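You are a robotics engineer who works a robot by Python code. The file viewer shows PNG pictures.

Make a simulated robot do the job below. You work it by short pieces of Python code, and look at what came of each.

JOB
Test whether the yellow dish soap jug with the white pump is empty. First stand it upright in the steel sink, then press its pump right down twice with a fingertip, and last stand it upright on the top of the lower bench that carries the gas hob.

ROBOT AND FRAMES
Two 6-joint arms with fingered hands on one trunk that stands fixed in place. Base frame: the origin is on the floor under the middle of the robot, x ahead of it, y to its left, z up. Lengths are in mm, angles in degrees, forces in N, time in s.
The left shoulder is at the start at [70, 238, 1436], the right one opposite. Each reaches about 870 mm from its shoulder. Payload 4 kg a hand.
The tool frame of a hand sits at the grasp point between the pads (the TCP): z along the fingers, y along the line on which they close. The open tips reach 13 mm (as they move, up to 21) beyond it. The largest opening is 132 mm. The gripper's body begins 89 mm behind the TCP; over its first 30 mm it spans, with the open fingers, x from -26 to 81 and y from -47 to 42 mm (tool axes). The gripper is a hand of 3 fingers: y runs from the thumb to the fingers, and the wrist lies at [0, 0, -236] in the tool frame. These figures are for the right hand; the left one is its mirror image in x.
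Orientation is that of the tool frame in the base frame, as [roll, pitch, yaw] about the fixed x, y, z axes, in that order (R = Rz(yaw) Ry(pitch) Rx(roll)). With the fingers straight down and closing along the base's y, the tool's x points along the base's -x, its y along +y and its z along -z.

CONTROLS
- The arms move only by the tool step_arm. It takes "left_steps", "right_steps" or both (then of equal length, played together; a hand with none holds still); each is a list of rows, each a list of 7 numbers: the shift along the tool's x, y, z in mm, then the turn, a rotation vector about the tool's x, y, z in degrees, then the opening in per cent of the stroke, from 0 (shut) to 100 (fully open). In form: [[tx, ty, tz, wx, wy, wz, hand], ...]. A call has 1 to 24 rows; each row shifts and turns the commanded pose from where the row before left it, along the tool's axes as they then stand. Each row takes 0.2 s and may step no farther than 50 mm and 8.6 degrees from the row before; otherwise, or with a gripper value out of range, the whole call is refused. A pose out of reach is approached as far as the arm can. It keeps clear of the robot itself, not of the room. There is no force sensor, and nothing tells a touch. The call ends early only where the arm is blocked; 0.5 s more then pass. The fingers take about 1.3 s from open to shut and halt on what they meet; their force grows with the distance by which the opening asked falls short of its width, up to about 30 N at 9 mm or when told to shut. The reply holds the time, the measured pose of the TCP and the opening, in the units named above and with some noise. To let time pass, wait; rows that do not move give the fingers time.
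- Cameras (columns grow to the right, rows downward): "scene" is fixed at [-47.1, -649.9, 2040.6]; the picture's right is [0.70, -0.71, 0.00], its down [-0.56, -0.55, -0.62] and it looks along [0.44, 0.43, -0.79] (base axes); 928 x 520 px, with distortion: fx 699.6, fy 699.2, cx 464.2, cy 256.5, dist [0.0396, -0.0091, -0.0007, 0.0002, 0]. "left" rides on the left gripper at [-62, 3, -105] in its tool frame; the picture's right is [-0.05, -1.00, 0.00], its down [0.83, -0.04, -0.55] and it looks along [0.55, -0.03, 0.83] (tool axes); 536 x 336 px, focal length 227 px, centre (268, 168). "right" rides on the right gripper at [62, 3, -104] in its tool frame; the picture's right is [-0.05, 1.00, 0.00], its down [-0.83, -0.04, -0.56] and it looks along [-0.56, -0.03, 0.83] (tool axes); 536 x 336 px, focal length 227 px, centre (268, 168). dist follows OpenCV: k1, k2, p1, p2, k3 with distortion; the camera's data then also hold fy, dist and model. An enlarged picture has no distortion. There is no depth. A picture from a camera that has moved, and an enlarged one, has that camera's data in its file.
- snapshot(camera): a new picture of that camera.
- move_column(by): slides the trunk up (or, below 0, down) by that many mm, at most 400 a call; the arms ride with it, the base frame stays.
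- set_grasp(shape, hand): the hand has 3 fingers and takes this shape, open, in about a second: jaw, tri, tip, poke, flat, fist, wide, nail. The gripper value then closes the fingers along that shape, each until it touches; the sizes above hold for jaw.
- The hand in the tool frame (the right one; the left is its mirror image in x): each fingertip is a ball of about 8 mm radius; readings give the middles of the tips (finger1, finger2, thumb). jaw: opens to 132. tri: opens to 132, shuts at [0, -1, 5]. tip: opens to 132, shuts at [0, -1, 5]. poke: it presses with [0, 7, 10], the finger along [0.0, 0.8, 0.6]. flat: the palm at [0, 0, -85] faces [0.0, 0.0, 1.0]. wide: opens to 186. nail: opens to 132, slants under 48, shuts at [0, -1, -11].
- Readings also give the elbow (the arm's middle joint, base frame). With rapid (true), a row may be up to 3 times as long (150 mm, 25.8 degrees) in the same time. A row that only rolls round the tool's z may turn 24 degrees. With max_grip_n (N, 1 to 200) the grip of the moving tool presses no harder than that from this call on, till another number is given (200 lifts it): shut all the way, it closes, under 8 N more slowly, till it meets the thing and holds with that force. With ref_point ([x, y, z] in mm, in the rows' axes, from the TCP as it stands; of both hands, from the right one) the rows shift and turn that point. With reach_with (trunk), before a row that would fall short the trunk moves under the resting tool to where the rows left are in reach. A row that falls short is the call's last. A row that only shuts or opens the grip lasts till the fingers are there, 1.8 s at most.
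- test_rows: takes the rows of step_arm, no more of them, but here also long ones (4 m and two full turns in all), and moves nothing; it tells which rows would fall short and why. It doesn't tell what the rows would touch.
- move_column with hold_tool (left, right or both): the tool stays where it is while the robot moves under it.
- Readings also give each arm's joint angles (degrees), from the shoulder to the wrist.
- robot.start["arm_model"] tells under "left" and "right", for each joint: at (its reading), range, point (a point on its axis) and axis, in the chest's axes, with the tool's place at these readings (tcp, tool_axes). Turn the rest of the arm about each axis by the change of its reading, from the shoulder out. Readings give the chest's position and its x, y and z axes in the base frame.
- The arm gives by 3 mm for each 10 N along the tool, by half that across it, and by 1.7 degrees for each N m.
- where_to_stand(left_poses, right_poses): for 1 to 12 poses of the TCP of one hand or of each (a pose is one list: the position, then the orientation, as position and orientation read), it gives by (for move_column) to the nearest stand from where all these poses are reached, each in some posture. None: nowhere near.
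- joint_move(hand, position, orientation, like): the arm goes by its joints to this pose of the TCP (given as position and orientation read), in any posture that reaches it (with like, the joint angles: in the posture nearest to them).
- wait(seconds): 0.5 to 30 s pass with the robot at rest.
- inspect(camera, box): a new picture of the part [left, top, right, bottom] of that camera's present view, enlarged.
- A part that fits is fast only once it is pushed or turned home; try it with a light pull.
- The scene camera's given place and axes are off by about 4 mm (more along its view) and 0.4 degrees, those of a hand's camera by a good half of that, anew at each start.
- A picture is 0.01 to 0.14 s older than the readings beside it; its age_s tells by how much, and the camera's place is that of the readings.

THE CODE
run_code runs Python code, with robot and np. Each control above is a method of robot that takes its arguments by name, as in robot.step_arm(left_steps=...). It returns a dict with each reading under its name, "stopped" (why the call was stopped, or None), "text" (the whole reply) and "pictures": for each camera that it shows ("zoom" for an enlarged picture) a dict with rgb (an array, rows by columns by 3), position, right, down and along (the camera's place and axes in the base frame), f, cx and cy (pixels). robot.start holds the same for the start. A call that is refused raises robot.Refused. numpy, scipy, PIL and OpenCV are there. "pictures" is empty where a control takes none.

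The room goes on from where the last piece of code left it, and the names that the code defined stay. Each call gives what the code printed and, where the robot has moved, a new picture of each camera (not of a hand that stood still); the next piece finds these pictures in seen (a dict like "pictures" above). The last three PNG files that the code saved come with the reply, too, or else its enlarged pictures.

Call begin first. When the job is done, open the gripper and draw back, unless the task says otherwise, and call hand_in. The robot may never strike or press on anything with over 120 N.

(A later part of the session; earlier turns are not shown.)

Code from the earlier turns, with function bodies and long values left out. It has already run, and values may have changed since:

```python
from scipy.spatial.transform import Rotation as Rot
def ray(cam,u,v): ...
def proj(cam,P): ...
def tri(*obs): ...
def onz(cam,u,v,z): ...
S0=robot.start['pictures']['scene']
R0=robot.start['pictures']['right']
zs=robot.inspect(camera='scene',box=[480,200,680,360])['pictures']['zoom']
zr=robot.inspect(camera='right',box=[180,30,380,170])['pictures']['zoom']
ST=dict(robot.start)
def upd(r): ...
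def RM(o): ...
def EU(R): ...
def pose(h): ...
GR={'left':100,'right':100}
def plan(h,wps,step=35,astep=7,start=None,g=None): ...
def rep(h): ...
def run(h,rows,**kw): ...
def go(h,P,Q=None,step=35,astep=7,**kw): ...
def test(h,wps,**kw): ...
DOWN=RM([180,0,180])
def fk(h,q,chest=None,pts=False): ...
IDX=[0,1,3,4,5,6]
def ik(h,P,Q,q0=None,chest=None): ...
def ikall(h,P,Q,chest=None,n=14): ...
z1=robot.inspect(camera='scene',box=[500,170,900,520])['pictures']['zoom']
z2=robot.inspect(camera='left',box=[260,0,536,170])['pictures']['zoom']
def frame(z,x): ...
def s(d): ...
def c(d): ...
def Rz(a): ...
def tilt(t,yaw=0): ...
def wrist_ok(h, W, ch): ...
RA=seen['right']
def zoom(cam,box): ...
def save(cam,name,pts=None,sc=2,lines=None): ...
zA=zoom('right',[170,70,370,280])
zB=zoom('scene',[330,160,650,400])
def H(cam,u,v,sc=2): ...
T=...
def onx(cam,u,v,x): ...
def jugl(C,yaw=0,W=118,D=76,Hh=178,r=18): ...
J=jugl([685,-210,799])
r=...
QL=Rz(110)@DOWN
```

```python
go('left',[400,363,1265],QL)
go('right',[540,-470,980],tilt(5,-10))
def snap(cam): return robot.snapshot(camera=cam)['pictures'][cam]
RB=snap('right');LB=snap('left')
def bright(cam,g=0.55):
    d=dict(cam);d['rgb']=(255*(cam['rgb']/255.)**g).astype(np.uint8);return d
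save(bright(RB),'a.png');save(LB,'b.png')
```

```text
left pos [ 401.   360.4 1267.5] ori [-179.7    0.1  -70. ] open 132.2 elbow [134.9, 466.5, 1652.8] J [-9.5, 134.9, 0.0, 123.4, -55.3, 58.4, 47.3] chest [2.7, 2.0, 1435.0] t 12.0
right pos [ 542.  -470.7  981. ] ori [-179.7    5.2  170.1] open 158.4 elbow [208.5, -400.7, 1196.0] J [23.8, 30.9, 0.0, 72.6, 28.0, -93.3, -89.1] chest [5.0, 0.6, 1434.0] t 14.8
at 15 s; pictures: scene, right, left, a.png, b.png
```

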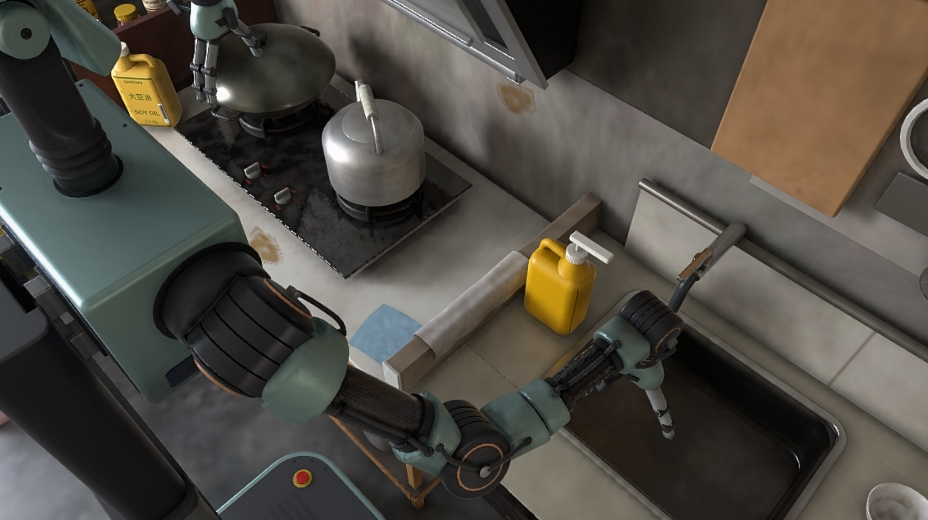

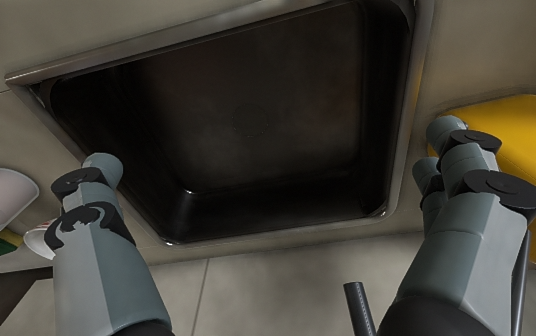

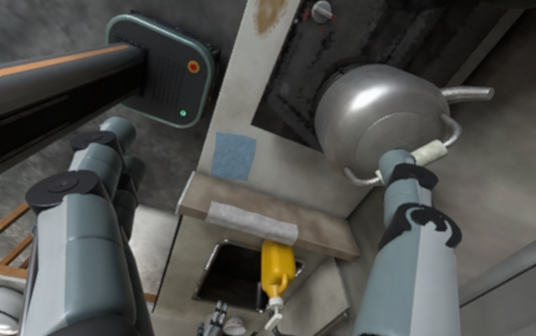

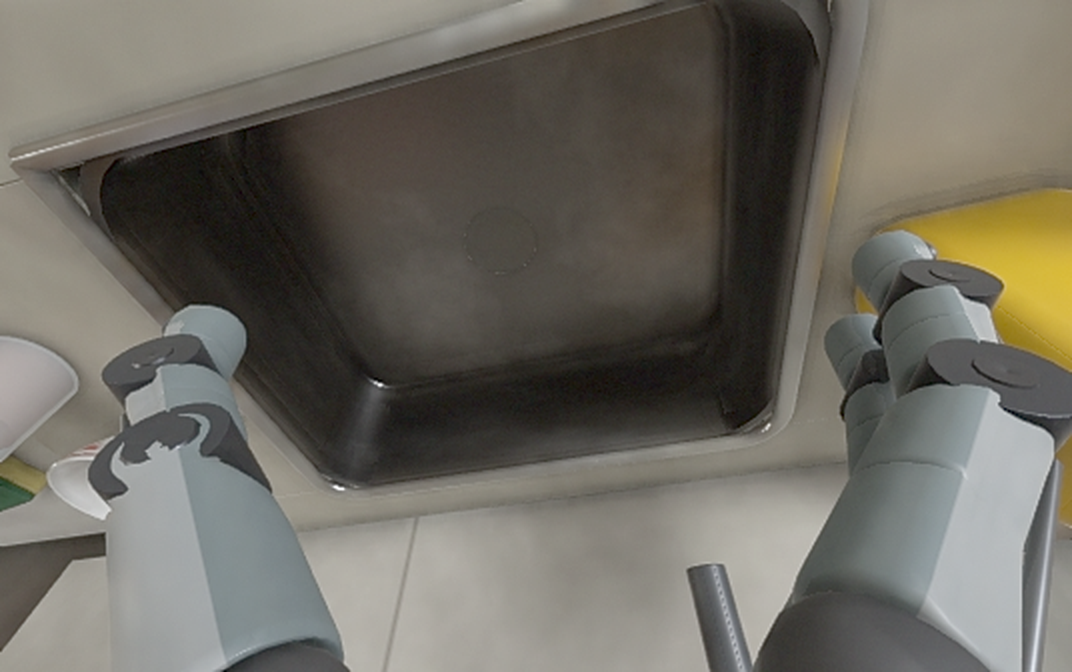

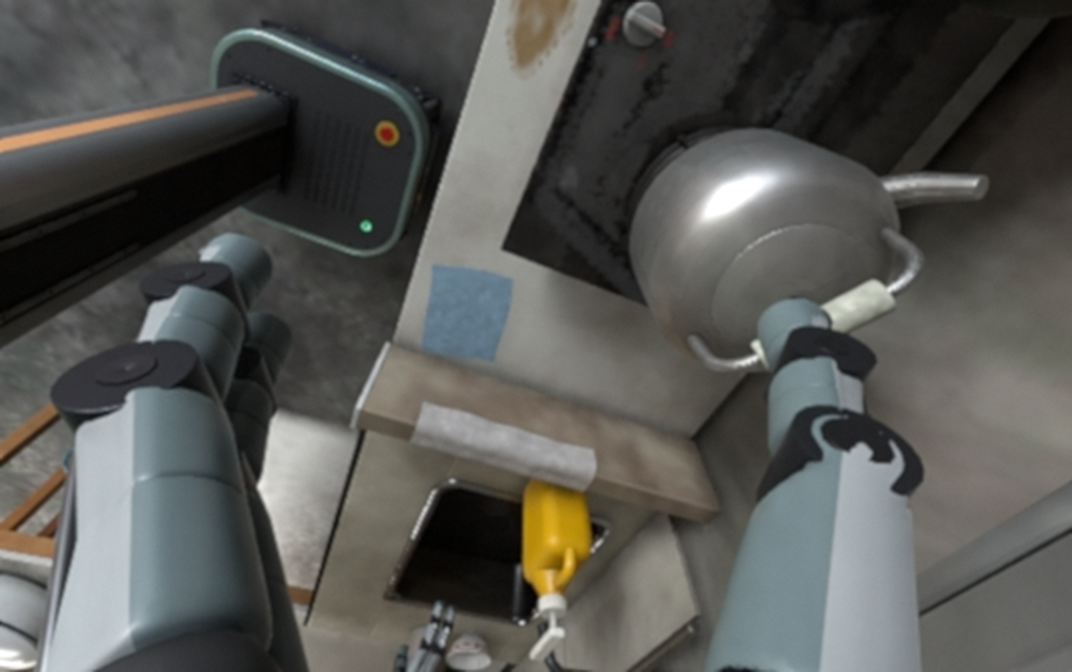

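```python
print('drain',tri(H(RB,501,241),H(RA,246,129)),tri(H(RB,501,241),(z1,522,408)),tri(H(RB,501,241),H(RA,246,129),(z1,522,408)))
print('spout',tri(H(RB,706,567),H(zA,158,428)),tri(H(RB,706,567),(zB,857,322)))
print('tile seam foot',tri(H(RB,416,518),(z1,757,319)))
for uv in [(720,30),(718,320),(380,375),(260,130)]: print('floor',onz(*H(RB,*uv),655))
for uv in [(812,100),(775,400),(340,480),(110,165),(700,5),(400,85)]: print('rim in',onz(*H(RB,*uv),803))
SB=seen['scene']
print('cloth',tri(H(LB,512,280),(SB,384,304)),tri(H(LB,432,266),(SB,349,344)),tri(H(LB,512,280),(z2,217,46)))
print('part',tri(H(LB,720,512),(zB,681,69)),tri(H(LB,692,438),(zB,598,134)))
print('hob corner',tri(H(LB,503,248),(SB,346,278)))
print('kettle handle',tri(H(LB,886,292),(SB,364,87)), 'spout', tri(H(LB,985,184),(SB,358,82)))
a=zoom('right',[200,70,300,170]);save(bright(a,.45),'a.png',sc=1)
```

```text
drain (array([ 675.1 , -537.73,  652.88]), [0.1, 0.1]) (array([ 664.11, -533.65,  671.23]), [2.1, 2.1]) (array([ 670.36, -533.89,  659.76]), [2.7, 1.3, 2.8])
spout (array([ 750.58, -418.77,  959.49]), [0.3, 0.3]) (array([ 739.39, -418.05,  964.23]), [2.1, 2.1])
tile seam foot (array([ 913.95, -695.54,  805.34]), [0.4, 0.4])
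floor [ 538.91 -323.53  655.  ]
floor [ 827.43 -318.8   655.  ]
floor [ 821.9  -739.87  655.  ]
floor [ 524.5  -714.04  655.  ]
rim in [ 559.52 -319.3   803.  ]
rim in [ 804.19 -315.47  803.  ]
rim in [ 830.17 -745.91  803.  ]
rim in [ 503.69 -721.7   803.  ]
rim in [ 502.82 -378.93  803.  ]
rim in [ 502.61 -536.06  803.  ]
cloth (array([468.69, 108.94, 727.92]), [1.7, 1.7]) (array([346.07,  83.85, 727.97]), [2.1, 2.1]) (array([470.55, 118.07, 739.78]), [4.2, 4.2])
part (array([934.24, -87.08, 890.51]), [1.4, 1.4]) (array([878.48, -33.38, 787.97]), [0.1, 0.1])
hob corner (array([429.91, 181.57, 796.02]), [2.2, 2.2])
kettle handle (array([ 683.18,  371.67, 1070.21]), [0.8, 0.8]) spout (array([ 736.68,  464.2 , 1008.89]), [5.2, 5.2])
at 15 s; pictures: a.png
```

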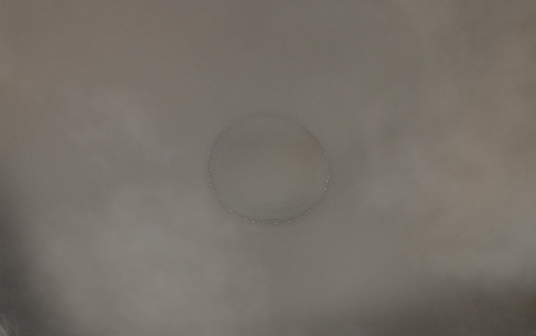

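```python
QG=tilt(40);G=np.array([681,-210,939.])
go('right',[540,-300,1110],tilt(35))
r=upd(robot.move_column(by=-80));rep('right');rep('left')
go('right',G-130*QG[:,2],QG)
RC=snap('right');save(RC,'a.png',lines=jugl([685,-210,799],W=122,D=80,Hh=182))
```

```text
right pos [ 537.8 -298.4 1112.2] ori [-180.    35.1 -179.8] open 158.4 elbow [132.7, -352.0, 1143.0] J [6.5, 20.5, 0.0, 122.2, 18.0, -91.8, -79.3] chest [2.6, 0.6, 1435.6] t 16.8
right pos [ 538.1 -299.1 1032. ] ori [ 179.9   35.1 -179.9] open 158.4 elbow [130.4, -349.5, 1062.7] J [6.5, 20.6, 0.0, 122.2, 18.1, -91.7, -79.3] chest [2.5, 0.7, 1356.3] t 18.4
left pos [ 399.3  361.4 1188.1] ori [-179.7    0.   -70. ] open 132.2 elbow [136.6, 464.8, 1574.1] J [-9.4, 134.9, 0.0, 123.3, -55.3, 58.5, 47.2] chest [2.5, 0.7, 1356.3] t 18.4
right pos [ 597.3 -210.9 1038.7] ori [-179.9   39.9  179.9] open 158.4 elbow [174.7, -195.9, 1055.4] J [13.6, -7.1, 0.0, 113.7, -6.5, -87.0, -92.8] chest [2.8, 1.1, 1356.3] t 19.7
at 20 s; pictures: scene, right, left, a.png
```

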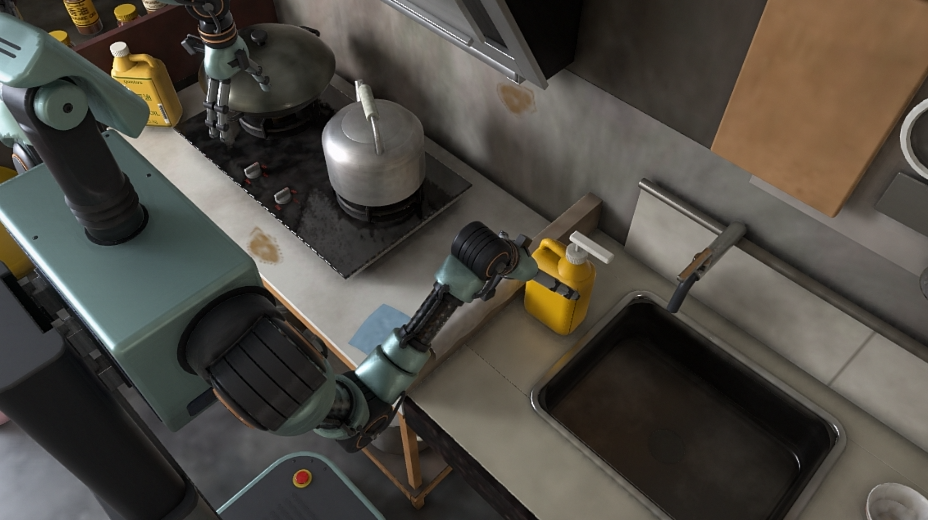

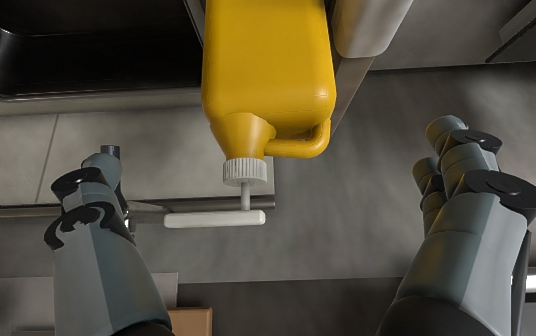

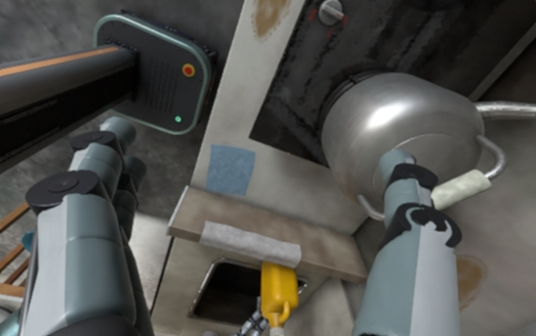

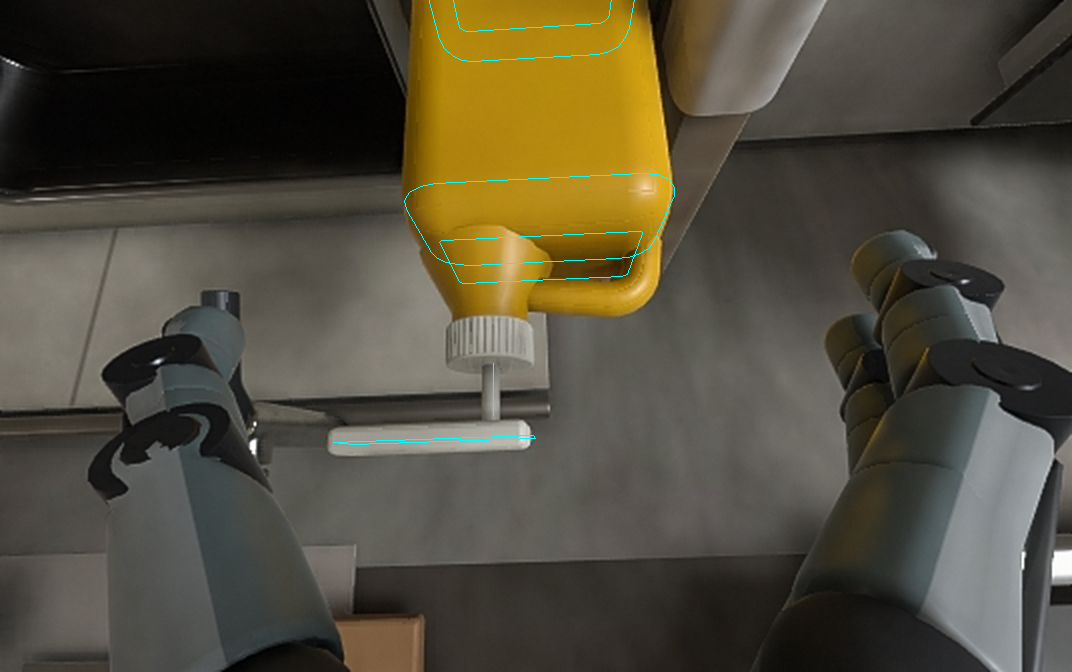

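```python
print(tri((zr,249,208),H(zA,503,499),H(RC,490,365)))
print(tri(H(RC,490,365),(zs,457,164)))
print('pump rear top near',tri((zr,288,217),H(zA,549,574),H(RC,529,444)))
go('right',G-45*QG[:,2]+[0,-1,0],QG,step=20)
a=zoom('scene',[450,190,650,370]);b=zoom('left',[200,220,380,336])
```

```text
(array([ 684.13, -234.34, 1032.6 ]), [1.5, 0.9, 1.1])
(array([ 674.91, -233.92, 1035.34]), [0.1, 0.1])
pump rear top near (array([ 674.86, -218.03, 1066.46]), [0.9, 3.6, 3.1])
right pos [ 652.3 -210.7  972.4] ori [-179.9   40.   179.9] open 158.4 elbow [195.6, -208.0, 1060.8] J [17.6, -4.8, 0.0, 95.1, -4.8, -72.6, -90.3] chest [4.0, 0.6, 1355.6] t 21.2
at 21 s; pictures: scene, right, 039_zoom.png, 040_zoom.png
```

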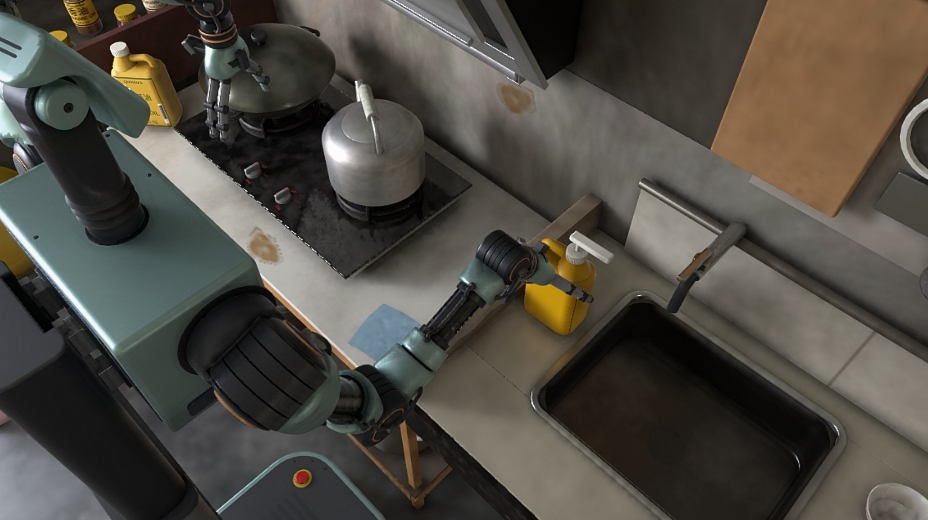

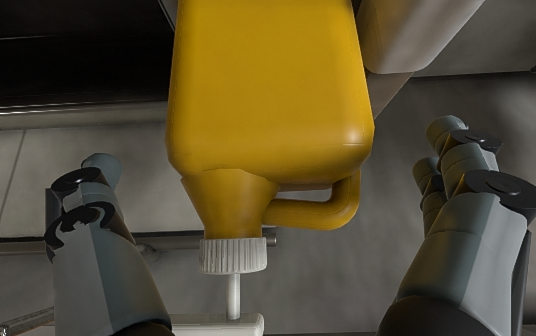

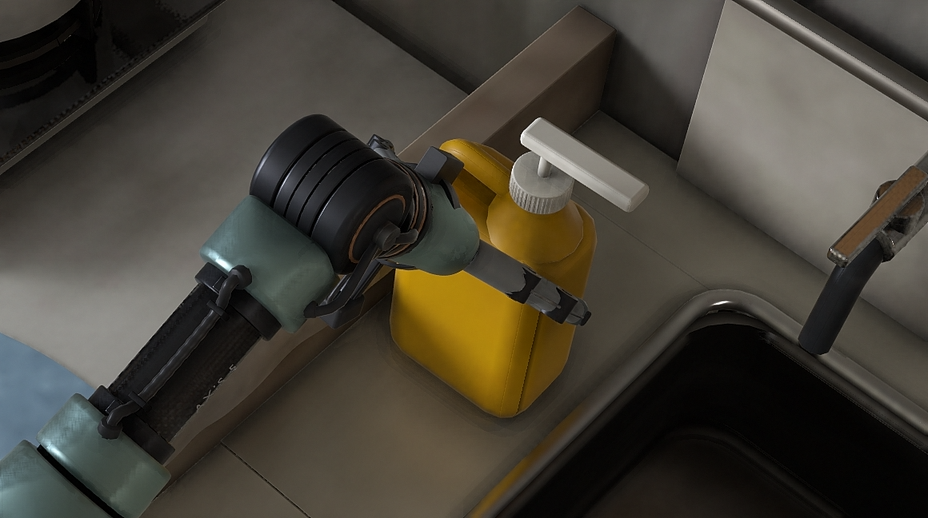

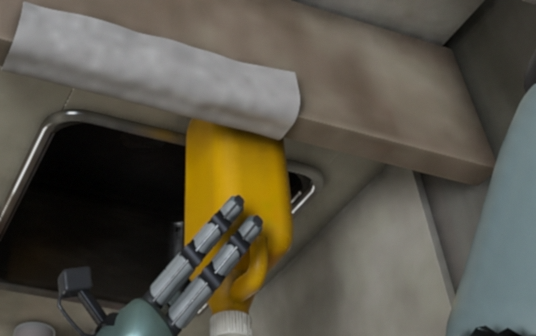

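```python
go('right',G+[0,-1,0],QG,step=15)
def tips(h='right'):
    p,R=pose(h);return np.array(ST[h+'_fingertips'])@R.T+p
print(tips())
a=zoom('scene',[490,210,650,350]);b=zoom('left',[220,240,340,336])
save(a,'a.png',pts=tips(),sc=1);save(b,'b.png',pts=tips(),lines=[[[685,-150,800],[685,-150,1010]]])
```

```text
right pos [ 679.6 -211.9  940.1] ori [179.9  40.1 179.7] open 161.0 elbow [213.7, -216.2, 1070.0] J [21.2, -3.8, 0.0, 83.8, -4.0, -64.7, -89.3] chest [1.0, 0.2, 1355.0] t 22.2
[[ 669.18 -125.25  934.54]
 [ 687.4  -124.14  950.01]
 [ 676.05 -303.39  944.37]]
at 22 s; pictures: scene, right, a.png, b.png
```

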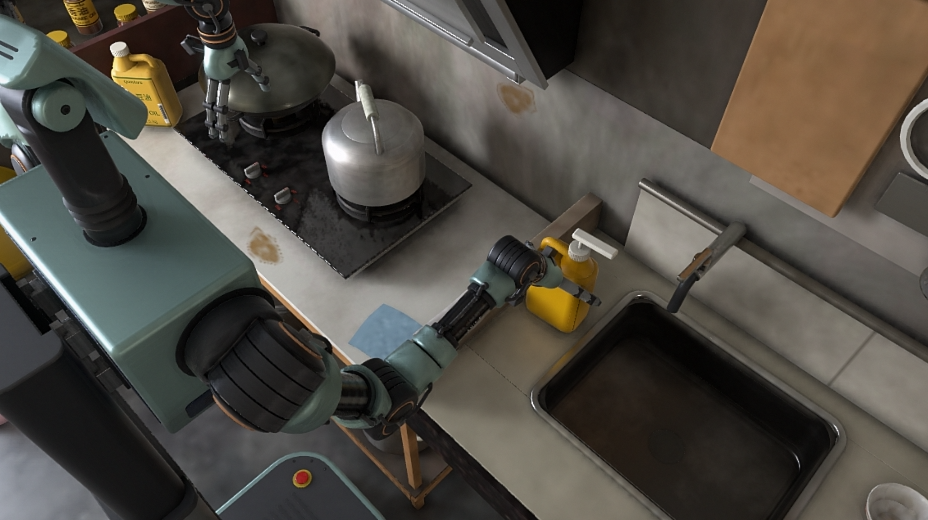

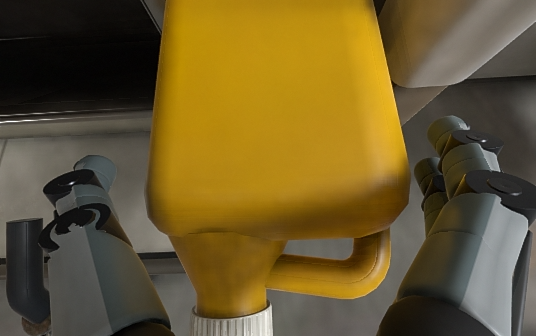

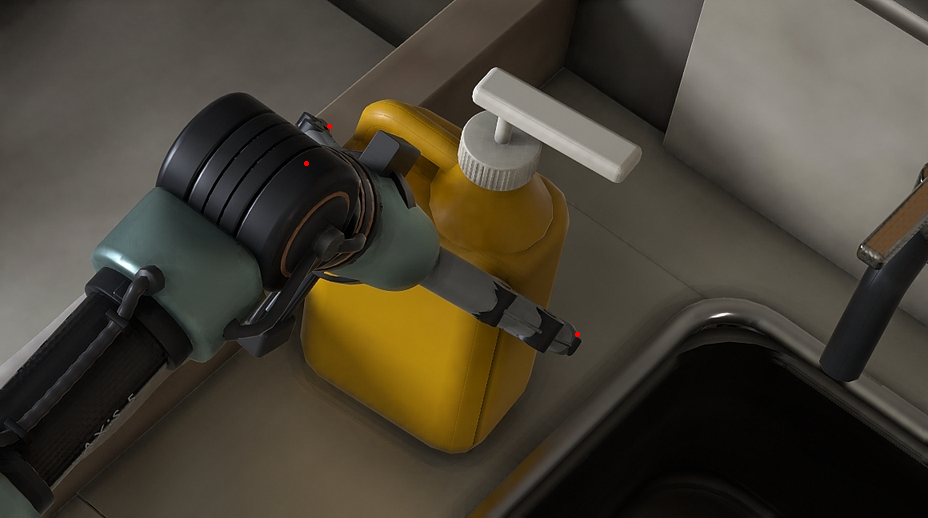

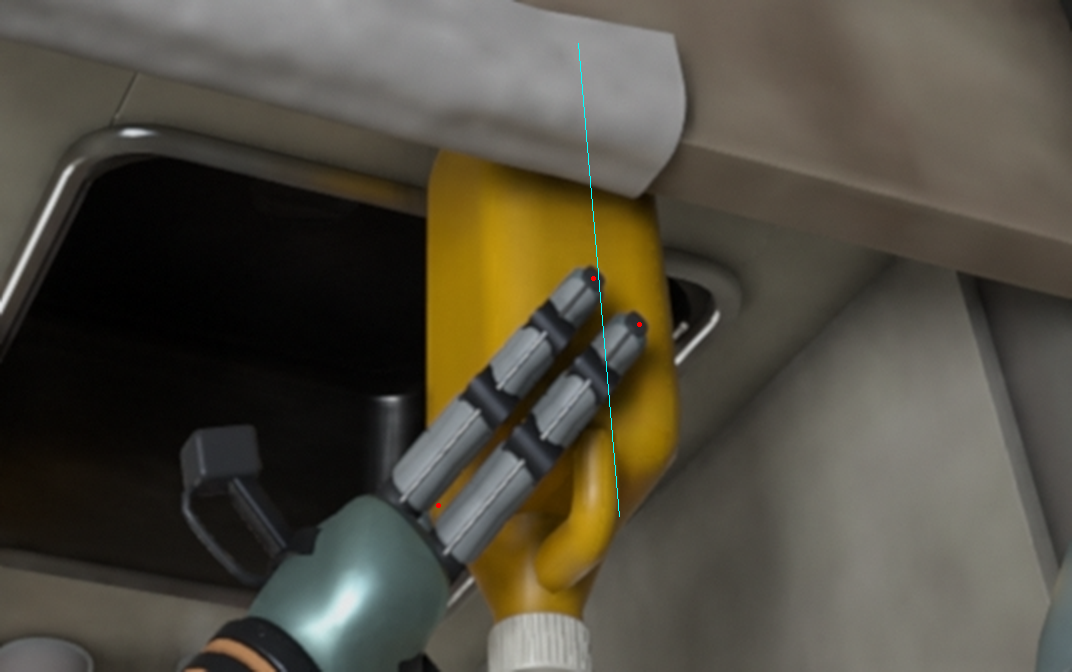

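```python
RD=seen['right'];pD,QD=pose('right')
go('right',G-45*QG[:,2]+[0,-1,0],QG,step=10)
RE=snap('right');pE,QE=pose('right')
a=zoom('scene',[480,200,680,360])
save(a,'a.png',sc=1);save(RE,'b.png',lines=jugl([685,-210,799],W=122,D=80,Hh=182))
# finger joints in tool frame (hand camera nominal)
CT={'position':np.array([62,3,-104.]),'right':np.array([-0.05,1,0]),'down':np.array([-0.83,-0.04,-0.56]),'along':np.array([-0.56,-0.03,0.83]),'f':227.,'cx':268,'cy':168}
for nm,uv,x in [('62% th distal',(135,170),9),('62% th mid',(88,218),10),('62% f distal',(421,134),21),('62% f mid',(462,176),22),('85% th dist',(79,180),9),('85% th mid',(78,220),10),('85 f dist',(476,138),21),('85 f mid',(502,183),22)]:
    print(nm,onx(CT,*uv,x))
```

```text
right pos [ 653.1 -209.4  971.8] ori [179.6  40.1 179.9] open 160.2 elbow [193.4, -209.4, 1059.2] J [17.7, -4.7, 0.0, 94.9, -4.2, -72.4, -90.4] chest [1.9, 2.0, 1354.9] t 23.8
62% th distal [  9.   -57.71 -22.72]
62% th mid [ 10.   -58.51 -51.74]
62% f distal [ 21.    59.78 -24.17]
62% f mid [ 22.    55.1  -52.72]
85% th dist [  9.   -78.51 -28.55]
85% th mid [ 10.   -61.33 -52.48]
85 f dist [ 21.    76.68 -29.29]
85 f mid [ 22.    62.92 -56.4 ]
at 24 s; pictures: scene, right, a.png, b.png
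```

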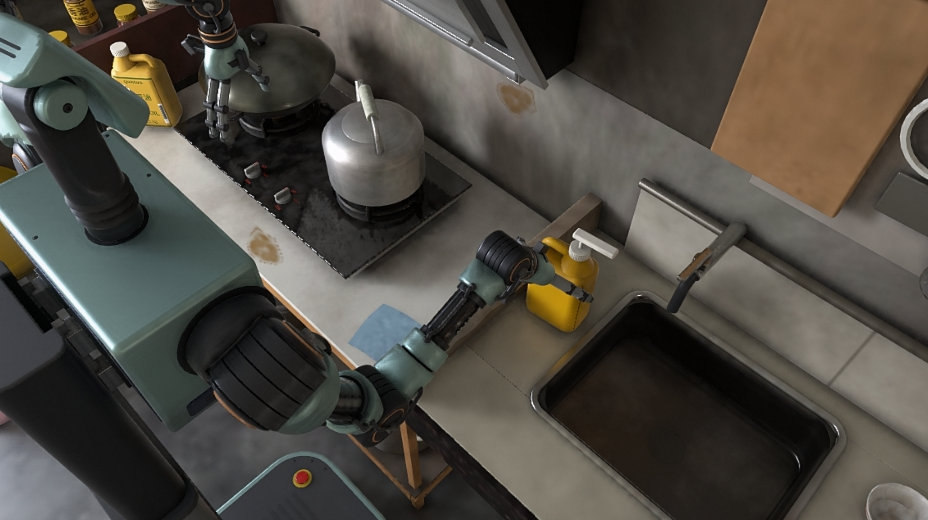

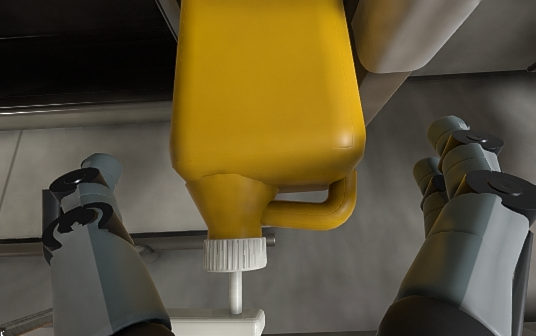

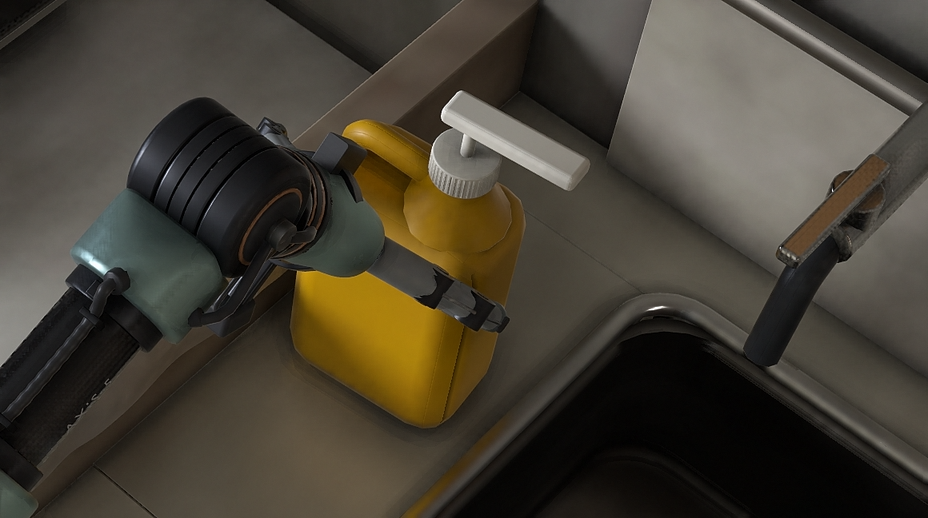

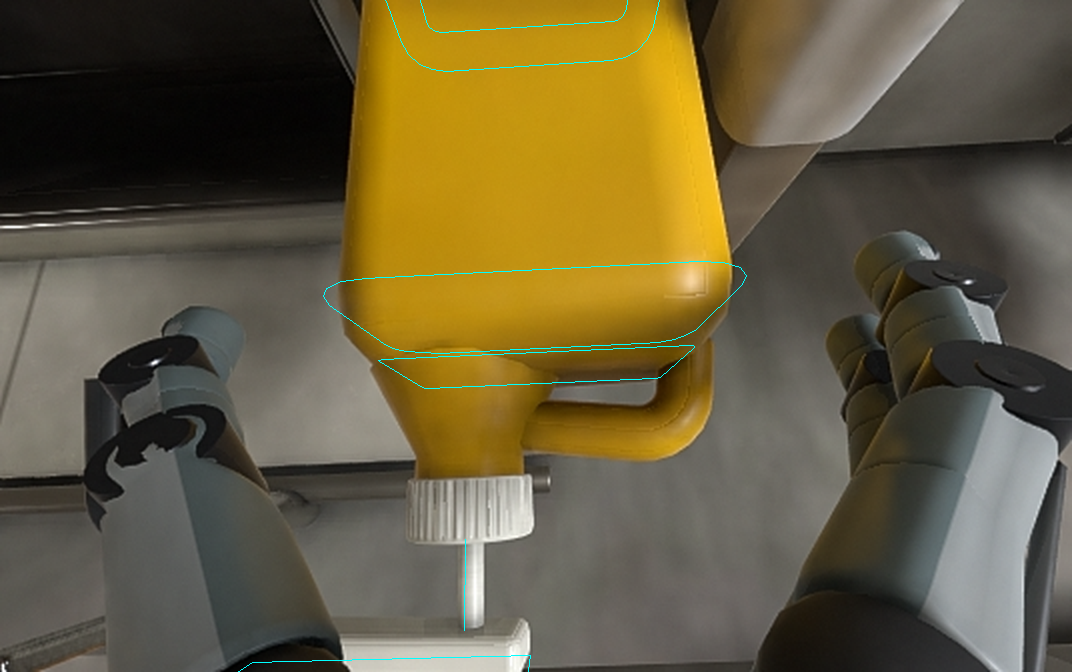

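```python
zs2=a
for nm,o,n in [('rear near',(431,122),(441,112)),('rear far',(452,100),(461,91)),('front near',(552,199),(569,186)),('front far',(575,177),(590,163)),]:
    A=onz(zs,*o,1068);B=onz(zs2,*n,1068);print(nm,A,B,B-A)
print('stem',onz(zs2,467,154,1033)-onz(zs,457,164,1033))
print('hood wall',onx(S0,575,62,940),'hood corner',[onz(S0,545,88,z) for z in (1200,1300,1400)])
for t in (15,20,25):
    Q=Rz(3)@frame([0,-s(t),-c(t)],[0,1,0])
    for ch in (1280,1240,1200):
        o=[]
        for z in (950,1030,1105):
            q,e=ik('right',np.array([692,-205,z]),Q,[68,-11,0,29,-24,-100,6],ch);o.append((np.round(q).tolist(),round(e,1)))
        print(t,ch,o)
```

```text
rear near [ 664.91 -218.06 1068.  ] [ 674.52 -217.44 1068.  ] [9.6  0.62 0.  ]
rear far [ 685.74 -216.29 1068.  ] [ 694.51 -215.72 1068.  ] [8.77 0.57 0.  ]
front near [ 668.54 -299.5  1068.  ] [ 682.25 -300.64 1068.  ] [13.71 -1.14  0.  ]
front far [ 689.6  -299.18 1068.  ] [ 703.31 -299.12 1068.  ] [13.71  0.06  0.  ]
stem [9.75 0.53 0.  ]
hood wall [ 940.     10.43 1184.86] hood corner [array([ 821.36,  -10.96, 1200.  ]), array([ 718.04,  -86.97, 1300.  ]), array([ 614.73, -162.98, 1400.  ])]
15 1280 [([68.0, -9.0, 0.0, 25.0, -18.0, -94.0, 4.0], np.float64(0.0)), ([71.0, -9.0, 0.0, 33.0, -19.0, -106.0, 1.0], np.float64(0.0)), ([79.0, -9.0, 0.0, 32.0, -18.0, -111.0, -1.0], np.float64(0.0))]
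15 1240 [([69.0, -9.0, 0.0, 31.0, -18.0, -101.0, 2.0], np.float64(0.0)), ([75.0, -9.0, 0.0, 34.0, -18.0, -109.0, -0.0], np.float64(0.0)), ([85.0, -9.0, 0.0, 27.0, -17.0, -112.0, -1.0], np.float64(0.0))]
15 1200 [([71.0, -9.0, 0.0, 33.0, -19.0, -106.0, 1.0], np.float64(0.0)), ([80.0, -9.0, 0.0, 31.0, -18.0, -112.0, -1.0], np.float64(0.0)), ([97.0, -8.0, 0.0, 11.0, -15.0, -108.0, 1.0], np.float64(0.8))]
20 1280 [([71.0, -10.0, 0.0, 18.0, -23.0, -92.0, 7.0], np.float64(0.0)), ([72.0, -11.0, 0.0, 31.0, -24.0, -104.0, 2.0], np.float64(0.0)), ([79.0, -11.0, 0.0, 30.0, -23.0, -110.0, -0.0], np.float64(0.0))]
20 1240 [([70.0, -11.0, 0.0, 28.0, -24.0, -99.0, 3.0], np.float64(0.0)), ([75.0, -11.0, 0.0, 32.0, -24.0, -108.0, 0.0], np.float64(0.0)), ([86.0, -11.0, 0.0, 25.0, -22.0, -111.0, -0.0], np.float64(0.0))]
20 1200 [([72.0, -11.0, 0.0, 31.0, -24.0, -104.0, 2.0], np.float64(0.0)), ([80.0, -11.0, 0.0, 29.0, -23.0, -111.0, -0.0], np.float64(0.0)), ([96.0, -10.0, 0.0, 11.0, -20.0, -108.0, 1.0], np.float64(1.6))]
25 1280 [([74.0, -12.0, 0.0, 11.0, -28.0, -89.0, 10.0], np.float64(2.1)), ([73.0, -12.0, 0.0, 28.0, -29.0, -103.0, 3.0], np.float64(0.0)), ([80.0, -12.0, 0.0, 27.0, -29.0, -109.0, 0.0], np.float64(0.0))]
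25 1240 [([72.0, -12.0, 0.0, 22.0, -29.0, -98.0, 6.0], np.float64(0.0)), ([76.0, -13.0, 0.0, 29.0, -29.0, -107.0, 1.0], np.float64(0.0)), ([86.0, -12.0, 0.0, 22.0, -27.0, -110.0, 0.0], np.float64(0.0))]
25 1200 [([73.0, -12.0, 0.0, 28.0, -29.0, -103.0, 3.0], np.float64(0.0)), ([80.0, -12.0, 0.0, 27.0, -28.0, -109.0, 0.0], np.float64(0.0)), ([95.0, -12.0, 0.0, 11.0, -25.0, -108.0, 1.0], np.float64(2.5))]
at 24 s; pictures: none, as the robot has not moved
```

```python
def ony(cam,u,v,y):
    p,d=ray(cam,u,v);return p+d*(y-p[1])/d[1]
print('hood side',ony(S0,545,88,10),ony(S0,480,0,10),ony(S0,582,0,10))
def sim(h,wps,ch=None,q=None,start=None,every=1):
    p,R=start if start is not None else pose(h);q=ST[h+'_joint angles'] if q is None else q
    for i,row in enumerate(plan(h,wps,start=(p,R))):
        p=p+R@np.array(row[:3]);R=R@Rot.from_rotvec(np.radians(row[3:6])).as_matrix()
        q,e=ik(h,p,R,q,ch);P=fk(h,q,ch,True)[2]
        if i%every==0 or e>1: print(i,p.round(),np.round(q[IDX]),'e %.1f'%e,'elb',P[3].round(),'wr',P[5].round())
    return q,(p,R)
QJ=frame([0,-s(20),-c(20)],[0,1,0])   # hand in jug frame (nozzle to -y)
Q1=Rz(3)@QJ
sim('right',[([600,-211,1040],QG),([640,-215,1135],tilt(30)),([693,-203,1130],Q1)],ch=1356)
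```

```text
hood side [ 849.85   10.   1172.42] [ 659.75   10.   1443.76] [ 931.73   10.   1323.32]
0 [ 635. -210.  995.] [ 16.  -5. 101.  -5. -77. -91.] e 0.0 elb [ 189. -208. 1059.] wr [ 483. -211. 1175.]
1 [ 618. -210. 1017.] [ 15.  -6. 107.  -5. -82. -92.] e 0.0 elb [ 182. -204. 1057.] wr [ 466. -211. 1198.]
2 [ 600. -211. 1040.] [ 14.  -7. 113.  -6. -87. -93.] e 0.0 elb [ 178. -200. 1056.] wr [ 448. -211. 1221.]
3 [ 613. -212. 1072.] [ 22.  -6. 110.  -6. -95. -92.] e 0.0 elb [ 218. -204. 1073.] wr [ 472. -212. 1261.]
4 [ 627. -214. 1103.] [  30.   -5.  106.   -5. -103.  -91.] e 0.0 elb [ 256. -208. 1095.] wr [ 497. -214. 1301.]
5 [ 640. -215. 1135.] [  38.   -4.  100.   -5. -108.  -91.] e 0.0 elb [ 290. -213. 1123.] wr [ 522. -215. 1340.]
6 [ 644. -214. 1135.] [  39.   -7.   99.  -10. -108.  -86.] e 0.0 elb [ 294. -201. 1128.] wr [ 529. -203. 1341.]
7 [ 648. -213. 1134.] [  40.   -9.   96.  -15. -108.  -80.] e 0.0 elb [ 298. -190. 1134.] wr [ 537. -191. 1342.]
8 [ 652. -212. 1134.] [  42.  -10.   93.  -19. -108.  -75.] e 0.0 elb [ 302. -181. 1141.] wr [ 547. -179. 1343.]
9 [ 656. -211. 1133.] [  43.  -11.   90.  -22. -108.  -69.] e 0.0 elb [ 308. -175. 1149.] wr [ 557. -168. 1344.]
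10 [ 660. -210. 1133.] [  45.  -12.   86.  -25. -108.  -62.] e 0.0 elb [ 314. -170. 1158.] wr [ 569. -159. 1345.]
11 [ 664. -209. 1133.] [  48.  -13.   82.  -28. -108.  -55.] e 0.0 elb [ 321. -166. 1168.] wr [ 582. -150. 1346.]
12 [ 669. -209. 1132.] [  50.  -13.   77.  -29. -109.  -48.] e 0.0 elb [ 328. -165. 1179.] wr [ 596. -142. 1347.]
13 [ 673. -208. 1132.] [  53.  -13.   72.  -30. -109.  -40.] e 0.0 elb [ 336. -164. 1192.] wr [ 610. -135. 1348.]
14 [ 677. -207. 1132.] [  56.  -13.   66.  -30. -110.  -33.] e 0.0 elb [ 345. -165. 1206.] wr [ 625. -130. 1349.]
15 [ 681. -206. 1131.] [  59.  -13.   59.  -30. -110.  -25.] e 0.0 elb [ 354. -167. 1222.] wr [ 641. -126. 1350.]
16 [ 685. -205. 1131.] [  63.  -12.   52.  -28. -110.  -17.] e 0.0 elb [ 363. -170. 1242.] wr [ 657. -123. 1351.]
17 [ 689. -204. 1130.] [  68.  -12.   43.  -27. -109.   -8.] e 0.0 elb [ 372. -173. 1266.] wr [ 673. -122. 1352.]
18 [ 693. -203. 1130.] [  74.  -11.   30.  -24. -106.    1.] e 0.0 elb [ 381. -177. 1300.] wr [ 689. -122. 1352.]
at 24 s; pictures: none, as the robot has not moved
```

```python
run('right',plan('right',[([600,-211,1040],QG),([640,-215,1135],tilt(30))]))
upd(robot.set_grasp(shape='jaw',hand='right'));GR['right']=100
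go('right',[692,-203,1130],Q1)
RF=snap('right');save(RF,'a.png',lines=jugl([693,-209.5,800],3,W=122,D=80,Hh=182))
print(tips())
```

```text
right pos [ 641.2 -214.  1134.1] ori [-179.8   29.9 -179.5] open 160.2 elbow [289.4, -214.5, 1121.6] J [38.0, -4.5, 0.0, 100.9, -4.8, -108.7, -91.2] chest [2.4, 2.1, 1354.9] t 26.0
right pos [ 692.6 -202.7 1131.7] ori [179.9  19.9  92.9] open 132.1 elbow [378.4, -177.3, 1288.6] J [72.1, -11.0, 0.0, 35.2, -24.4, -108.5, 0.0] chest [4.3, 0.4, 1355.6] t 30.0
[[ 765.72 -189.24 1122.78]
 [ 767.29 -212.26 1131.02]
 [ 618.4  -208.46 1127.07]]
at 30 s; pictures: scene, right, a.png
```

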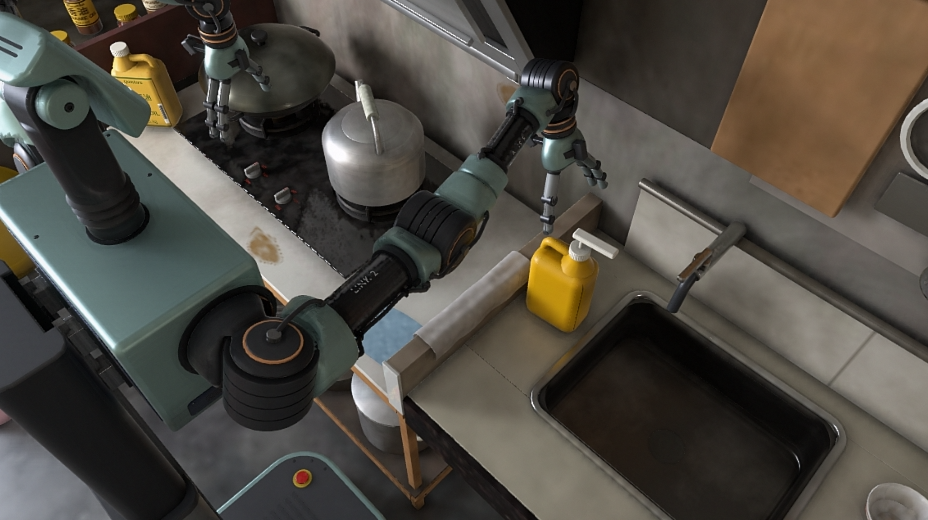

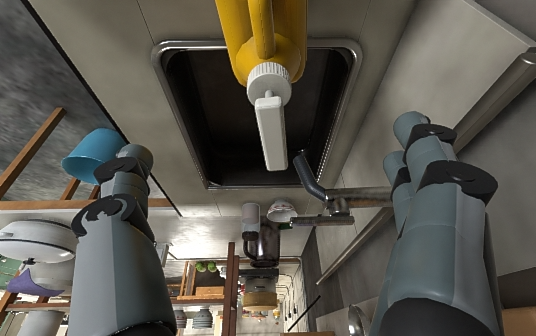

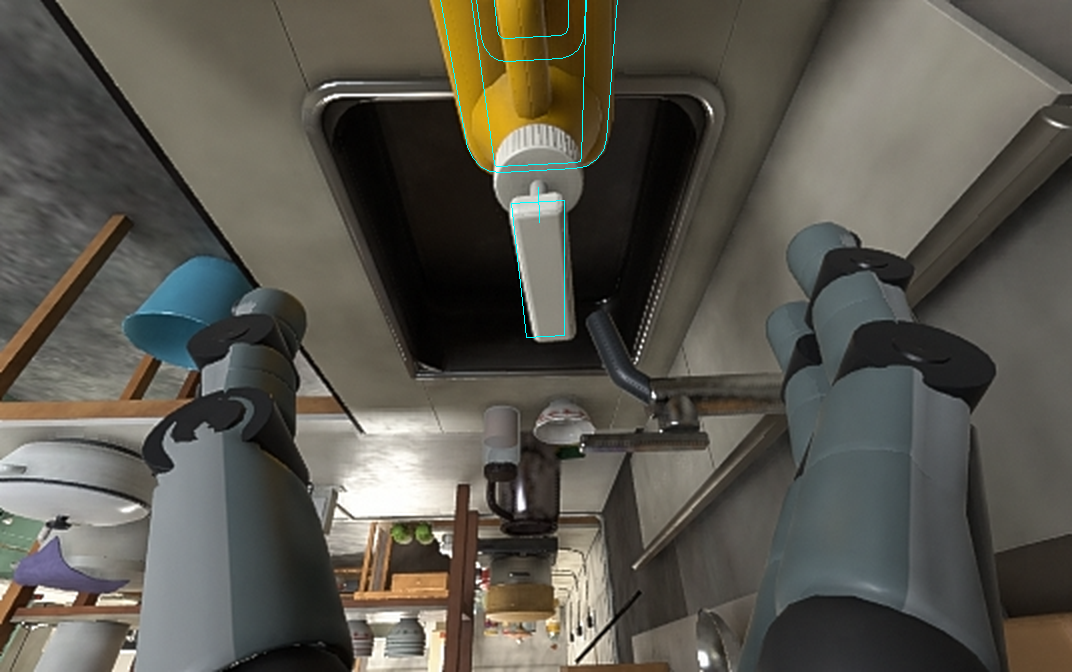

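```python
zH=zoom('scene',[510,90,650,240]);pF,QF=pose('right')
def intool(cam,p,R):
    d=dict(cam);d['position']=R.T@(np.array(cam['position'])-p)
    for k in('right','down','along'): d[k]=R.T@np.array(cam[k])
    return d
def boxl(lo,hi,p,R):
    X=np.array([[x,y,z] for x in(lo[0],hi[0]) for y in(lo[1],hi[1]) for z in(lo[2],hi[2])],float)@R.T+p
    return [X[[a,b]] for a in range(8) for b in range(a+1,8) if bin(a^b).count('1')==1]
save(zH,'a.png',sc=1,lines=boxl([-28,-47,-138],[28,47,-85],pF,QF),pts=tips())
zL=zoom('left',[200,220,400,336])
```

```text
at 30 s; pictures: a.png
```

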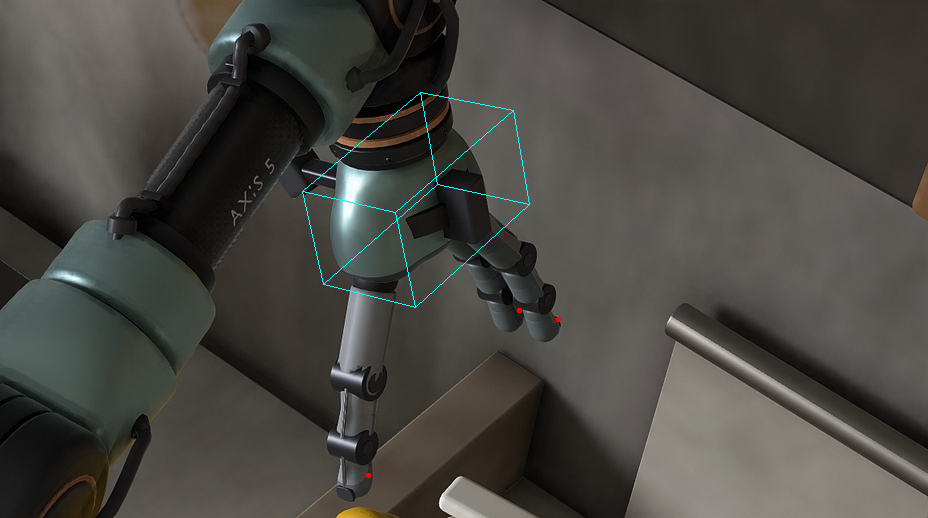

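```python
A=intool(zH,pF,QF);B=intool(zs2,pE,QE)
print(tri((A,463+13,205-12),(B,343+6,152-6)))
for uv in [(463,205),(488,238),(447,238),(470,178),(440,172)]:
    print(uv,ony(A,uv[0]+13,uv[1]-12,0),ony(A,uv[0]+13,uv[1]-12,-12))
for uv in [(333,132),(367,149),(352,174),(313,160)]:
    print(uv,ony(B,uv[0]+6,uv[1]-6,0),ony(B,uv[0]+6,uv[1]-6,-12))
for pt in ([-62,0,-104],[-75,0,-95],[-80,0,-115]):
    print(pt,QJ@np.array(pt)+[0,-205,950])
```

```text
(array([ -37.79,    1.59, -121.89]), [2.0, 2.0])
(463, 205) [ -36.62    0.   -121.58] [ -47.    -12.   -130.97]
(488, 238) [ -48.06    0.   -105.74] [ -58.26  -12.   -115.39]
(447, 238) [ -23.21    0.   -100.31] [ -33.8   -12.   -110.04]
(470, 178) [ -43.65    0.   -137.7 ] [ -53.92  -12.   -146.84]
(440, 172) [ -26.43    0.   -137.59] [ -36.97  -12.   -146.74]
(333, 132) [ -48.25   -0.   -159.  ] [ -51.17  -12.   -189.83]
(367, 149) [ -46.06    0.   -102.24] [ -49.04  -12.   -134.65]
(352, 174) [-29.86   0.   -99.89] [ -33.29  -12.   -132.36]
(313, 160) [ -30.3     0.   -160.56] [ -33.71  -12.   -191.35]
[-62, 0, -104] [   0.   -227.69 1068.93]
[-75, 0, -95] [   0.   -242.99 1064.92]
[-80, 0, -115] [   0.   -240.84 1085.43]
at 30 s; pictures: none, as the robot has not moved
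```

```python
QJ=frame([0,-s(25),-c(25)],[0,1,0]);Q1=Rz(3)@QJ
t=test('left',[([400,361,1290],QL)])
if 'every row' in t['text']: go('left',[400,361,1290],QL)
go('right',[692.5,-202,1130],Q1)
r=upd(robot.move_column(by=-125));rep('right');rep('left')
RG=snap('right');save(RG,'a.png',lines=jugl([693,-209.5,800],3,W=122,D=80,Hh=182))
zH=zoom('scene',[490,150,660,350]);save(zH,'b.png',sc=1,pts=tips())
```

```text
2 every row is in reach
left fingertips at the last pose, as now bent (base frame): [[326.0, 348.0, 1286.0], [334.0, 325.0, 1286.0], [470.0, 387.0, 1287.0]]
left pos [ 399.4  363.2 1291.3] ori [179.8  -0.1 -70. ] open 132.2 elbow [97.5, 426.0, 1614.5] J [0.5, 143.7, 0.0, 115.6, -38.8, 70.0, 35.6] chest [4.2, 0.7, 1355.6] t 31.3
right pos [ 692.3 -201.  1129.8] ori [-179.8   25.2   93.2] open 132.1 elbow [380.3, -166.0, 1291.9] J [73.0, -12.8, 0.0, 31.6, -29.9, -107.0, 0.9] chest [3.3, 2.6, 1355.6] t 31.9
right pos [ 690.6 -202.7 1007.4] ori [-179.8   25.1   93.1] open 132.1 elbow [378.0, -162.5, 1169.9] J [72.6, -12.9, 0.0, 32.2, -30.1, -107.1, 0.8] chest [2.5, 0.4, 1232.4] t 33.9
left pos [ 401.2  361.9 1166.1] ori [179.8  -0.1 -70. ] open 132.2 elbow [95.7, 429.3, 1490.3] J [0.3, 143.5, 0.0, 115.7, -39.1, 69.8, 35.8] chest [2.5, 0.4, 1232.4] t 33.9
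at 34 s; pictures: scene, right, left, a.png, b.png
```

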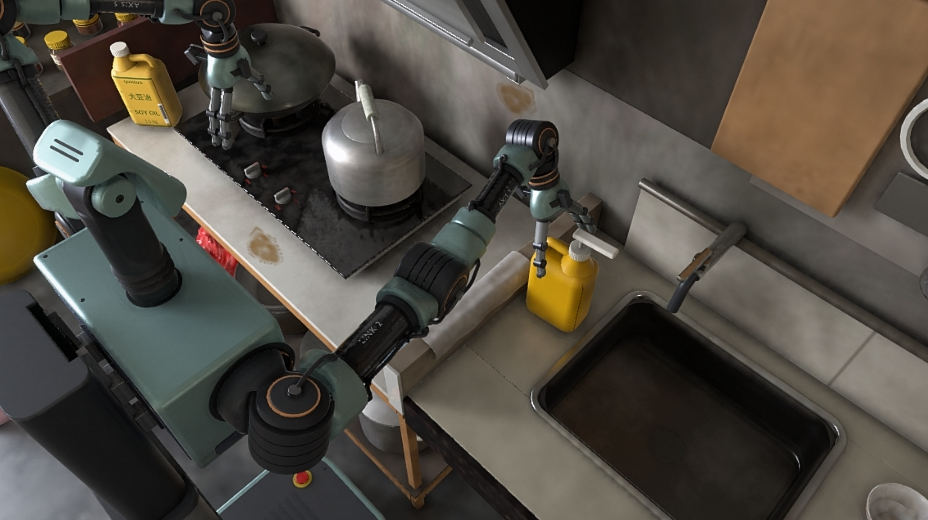

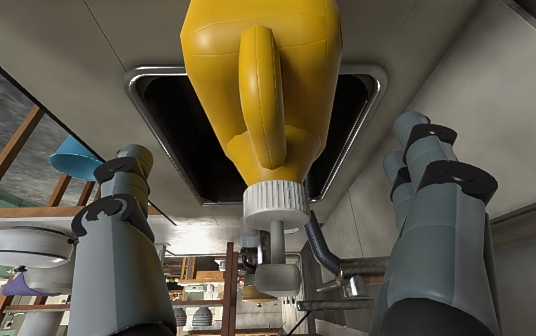

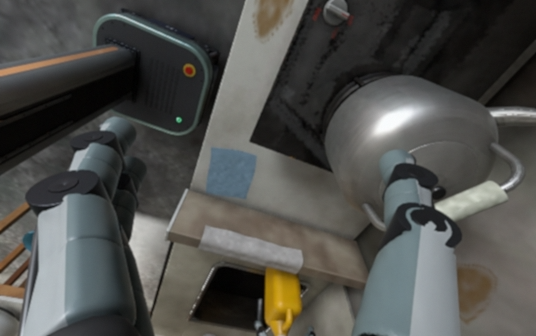

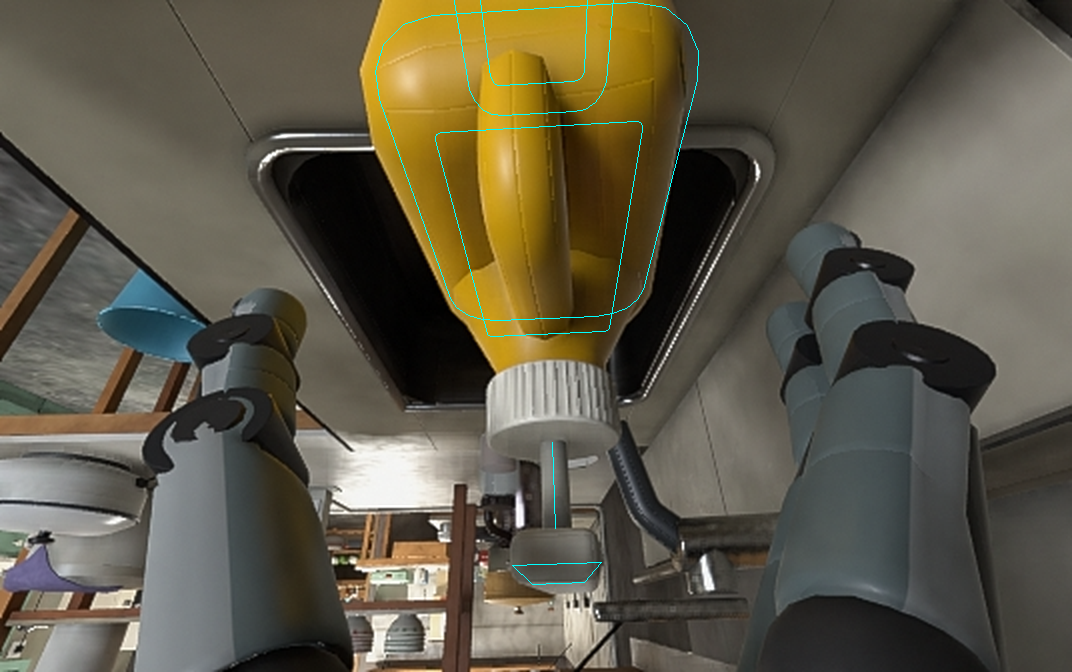

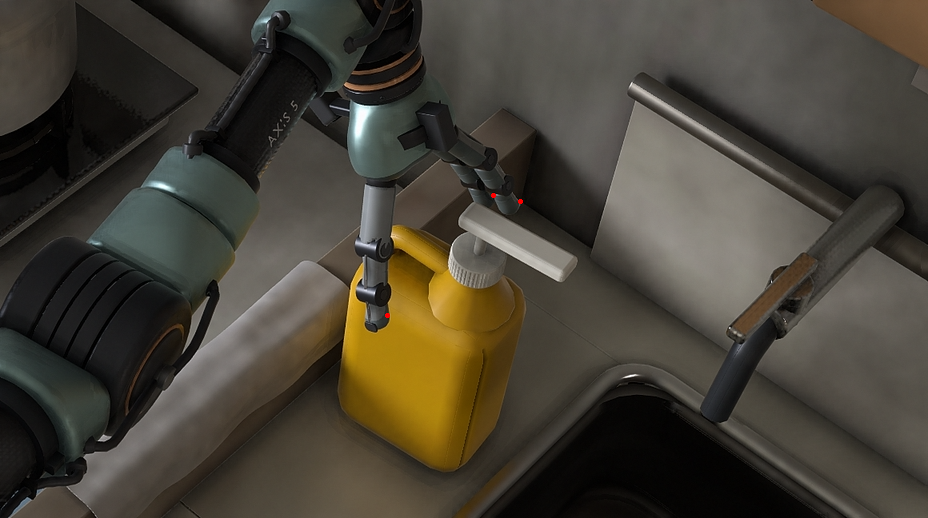

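```python
Q1=Rz(5)@QJ
test('right',[([691,-203,951],Q1)])
go('right',[691,-203,951],Q1,step=12)
RG=snap('right');save(RG,'a.png',lines=jugl([691.5,-209.5,800],5,W=122,D=80,Hh=182))
zH=zoom('scene',[500,190,640,340]);save(zH,'b.png',sc=1,pts=tips());print(tips())
```

```text
1 every row is in reach
right fingertips at the last pose, as now bent (base frame): [[764.0, -188.0, 940.0], [766.0, -210.0, 950.0], [617.0, -212.0, 945.0]]
right pos [ 692.6 -202.6  949.7] ori [179.8  24.7  94.9] open 132.1 elbow [374.6, -166.5, 1144.4] J [67.6, -12.6, 0.0, 31.7, -30.0, -101.0, 1.4] chest [2.9, 0.5, 1232.4] t 35.5
[[ 765.28 -187.32  940.11]
 [ 767.58 -209.5   950.26]
 [ 618.7  -211.37  945.14]]
at 35 s; pictures: scene, right, a.png, b.png
```

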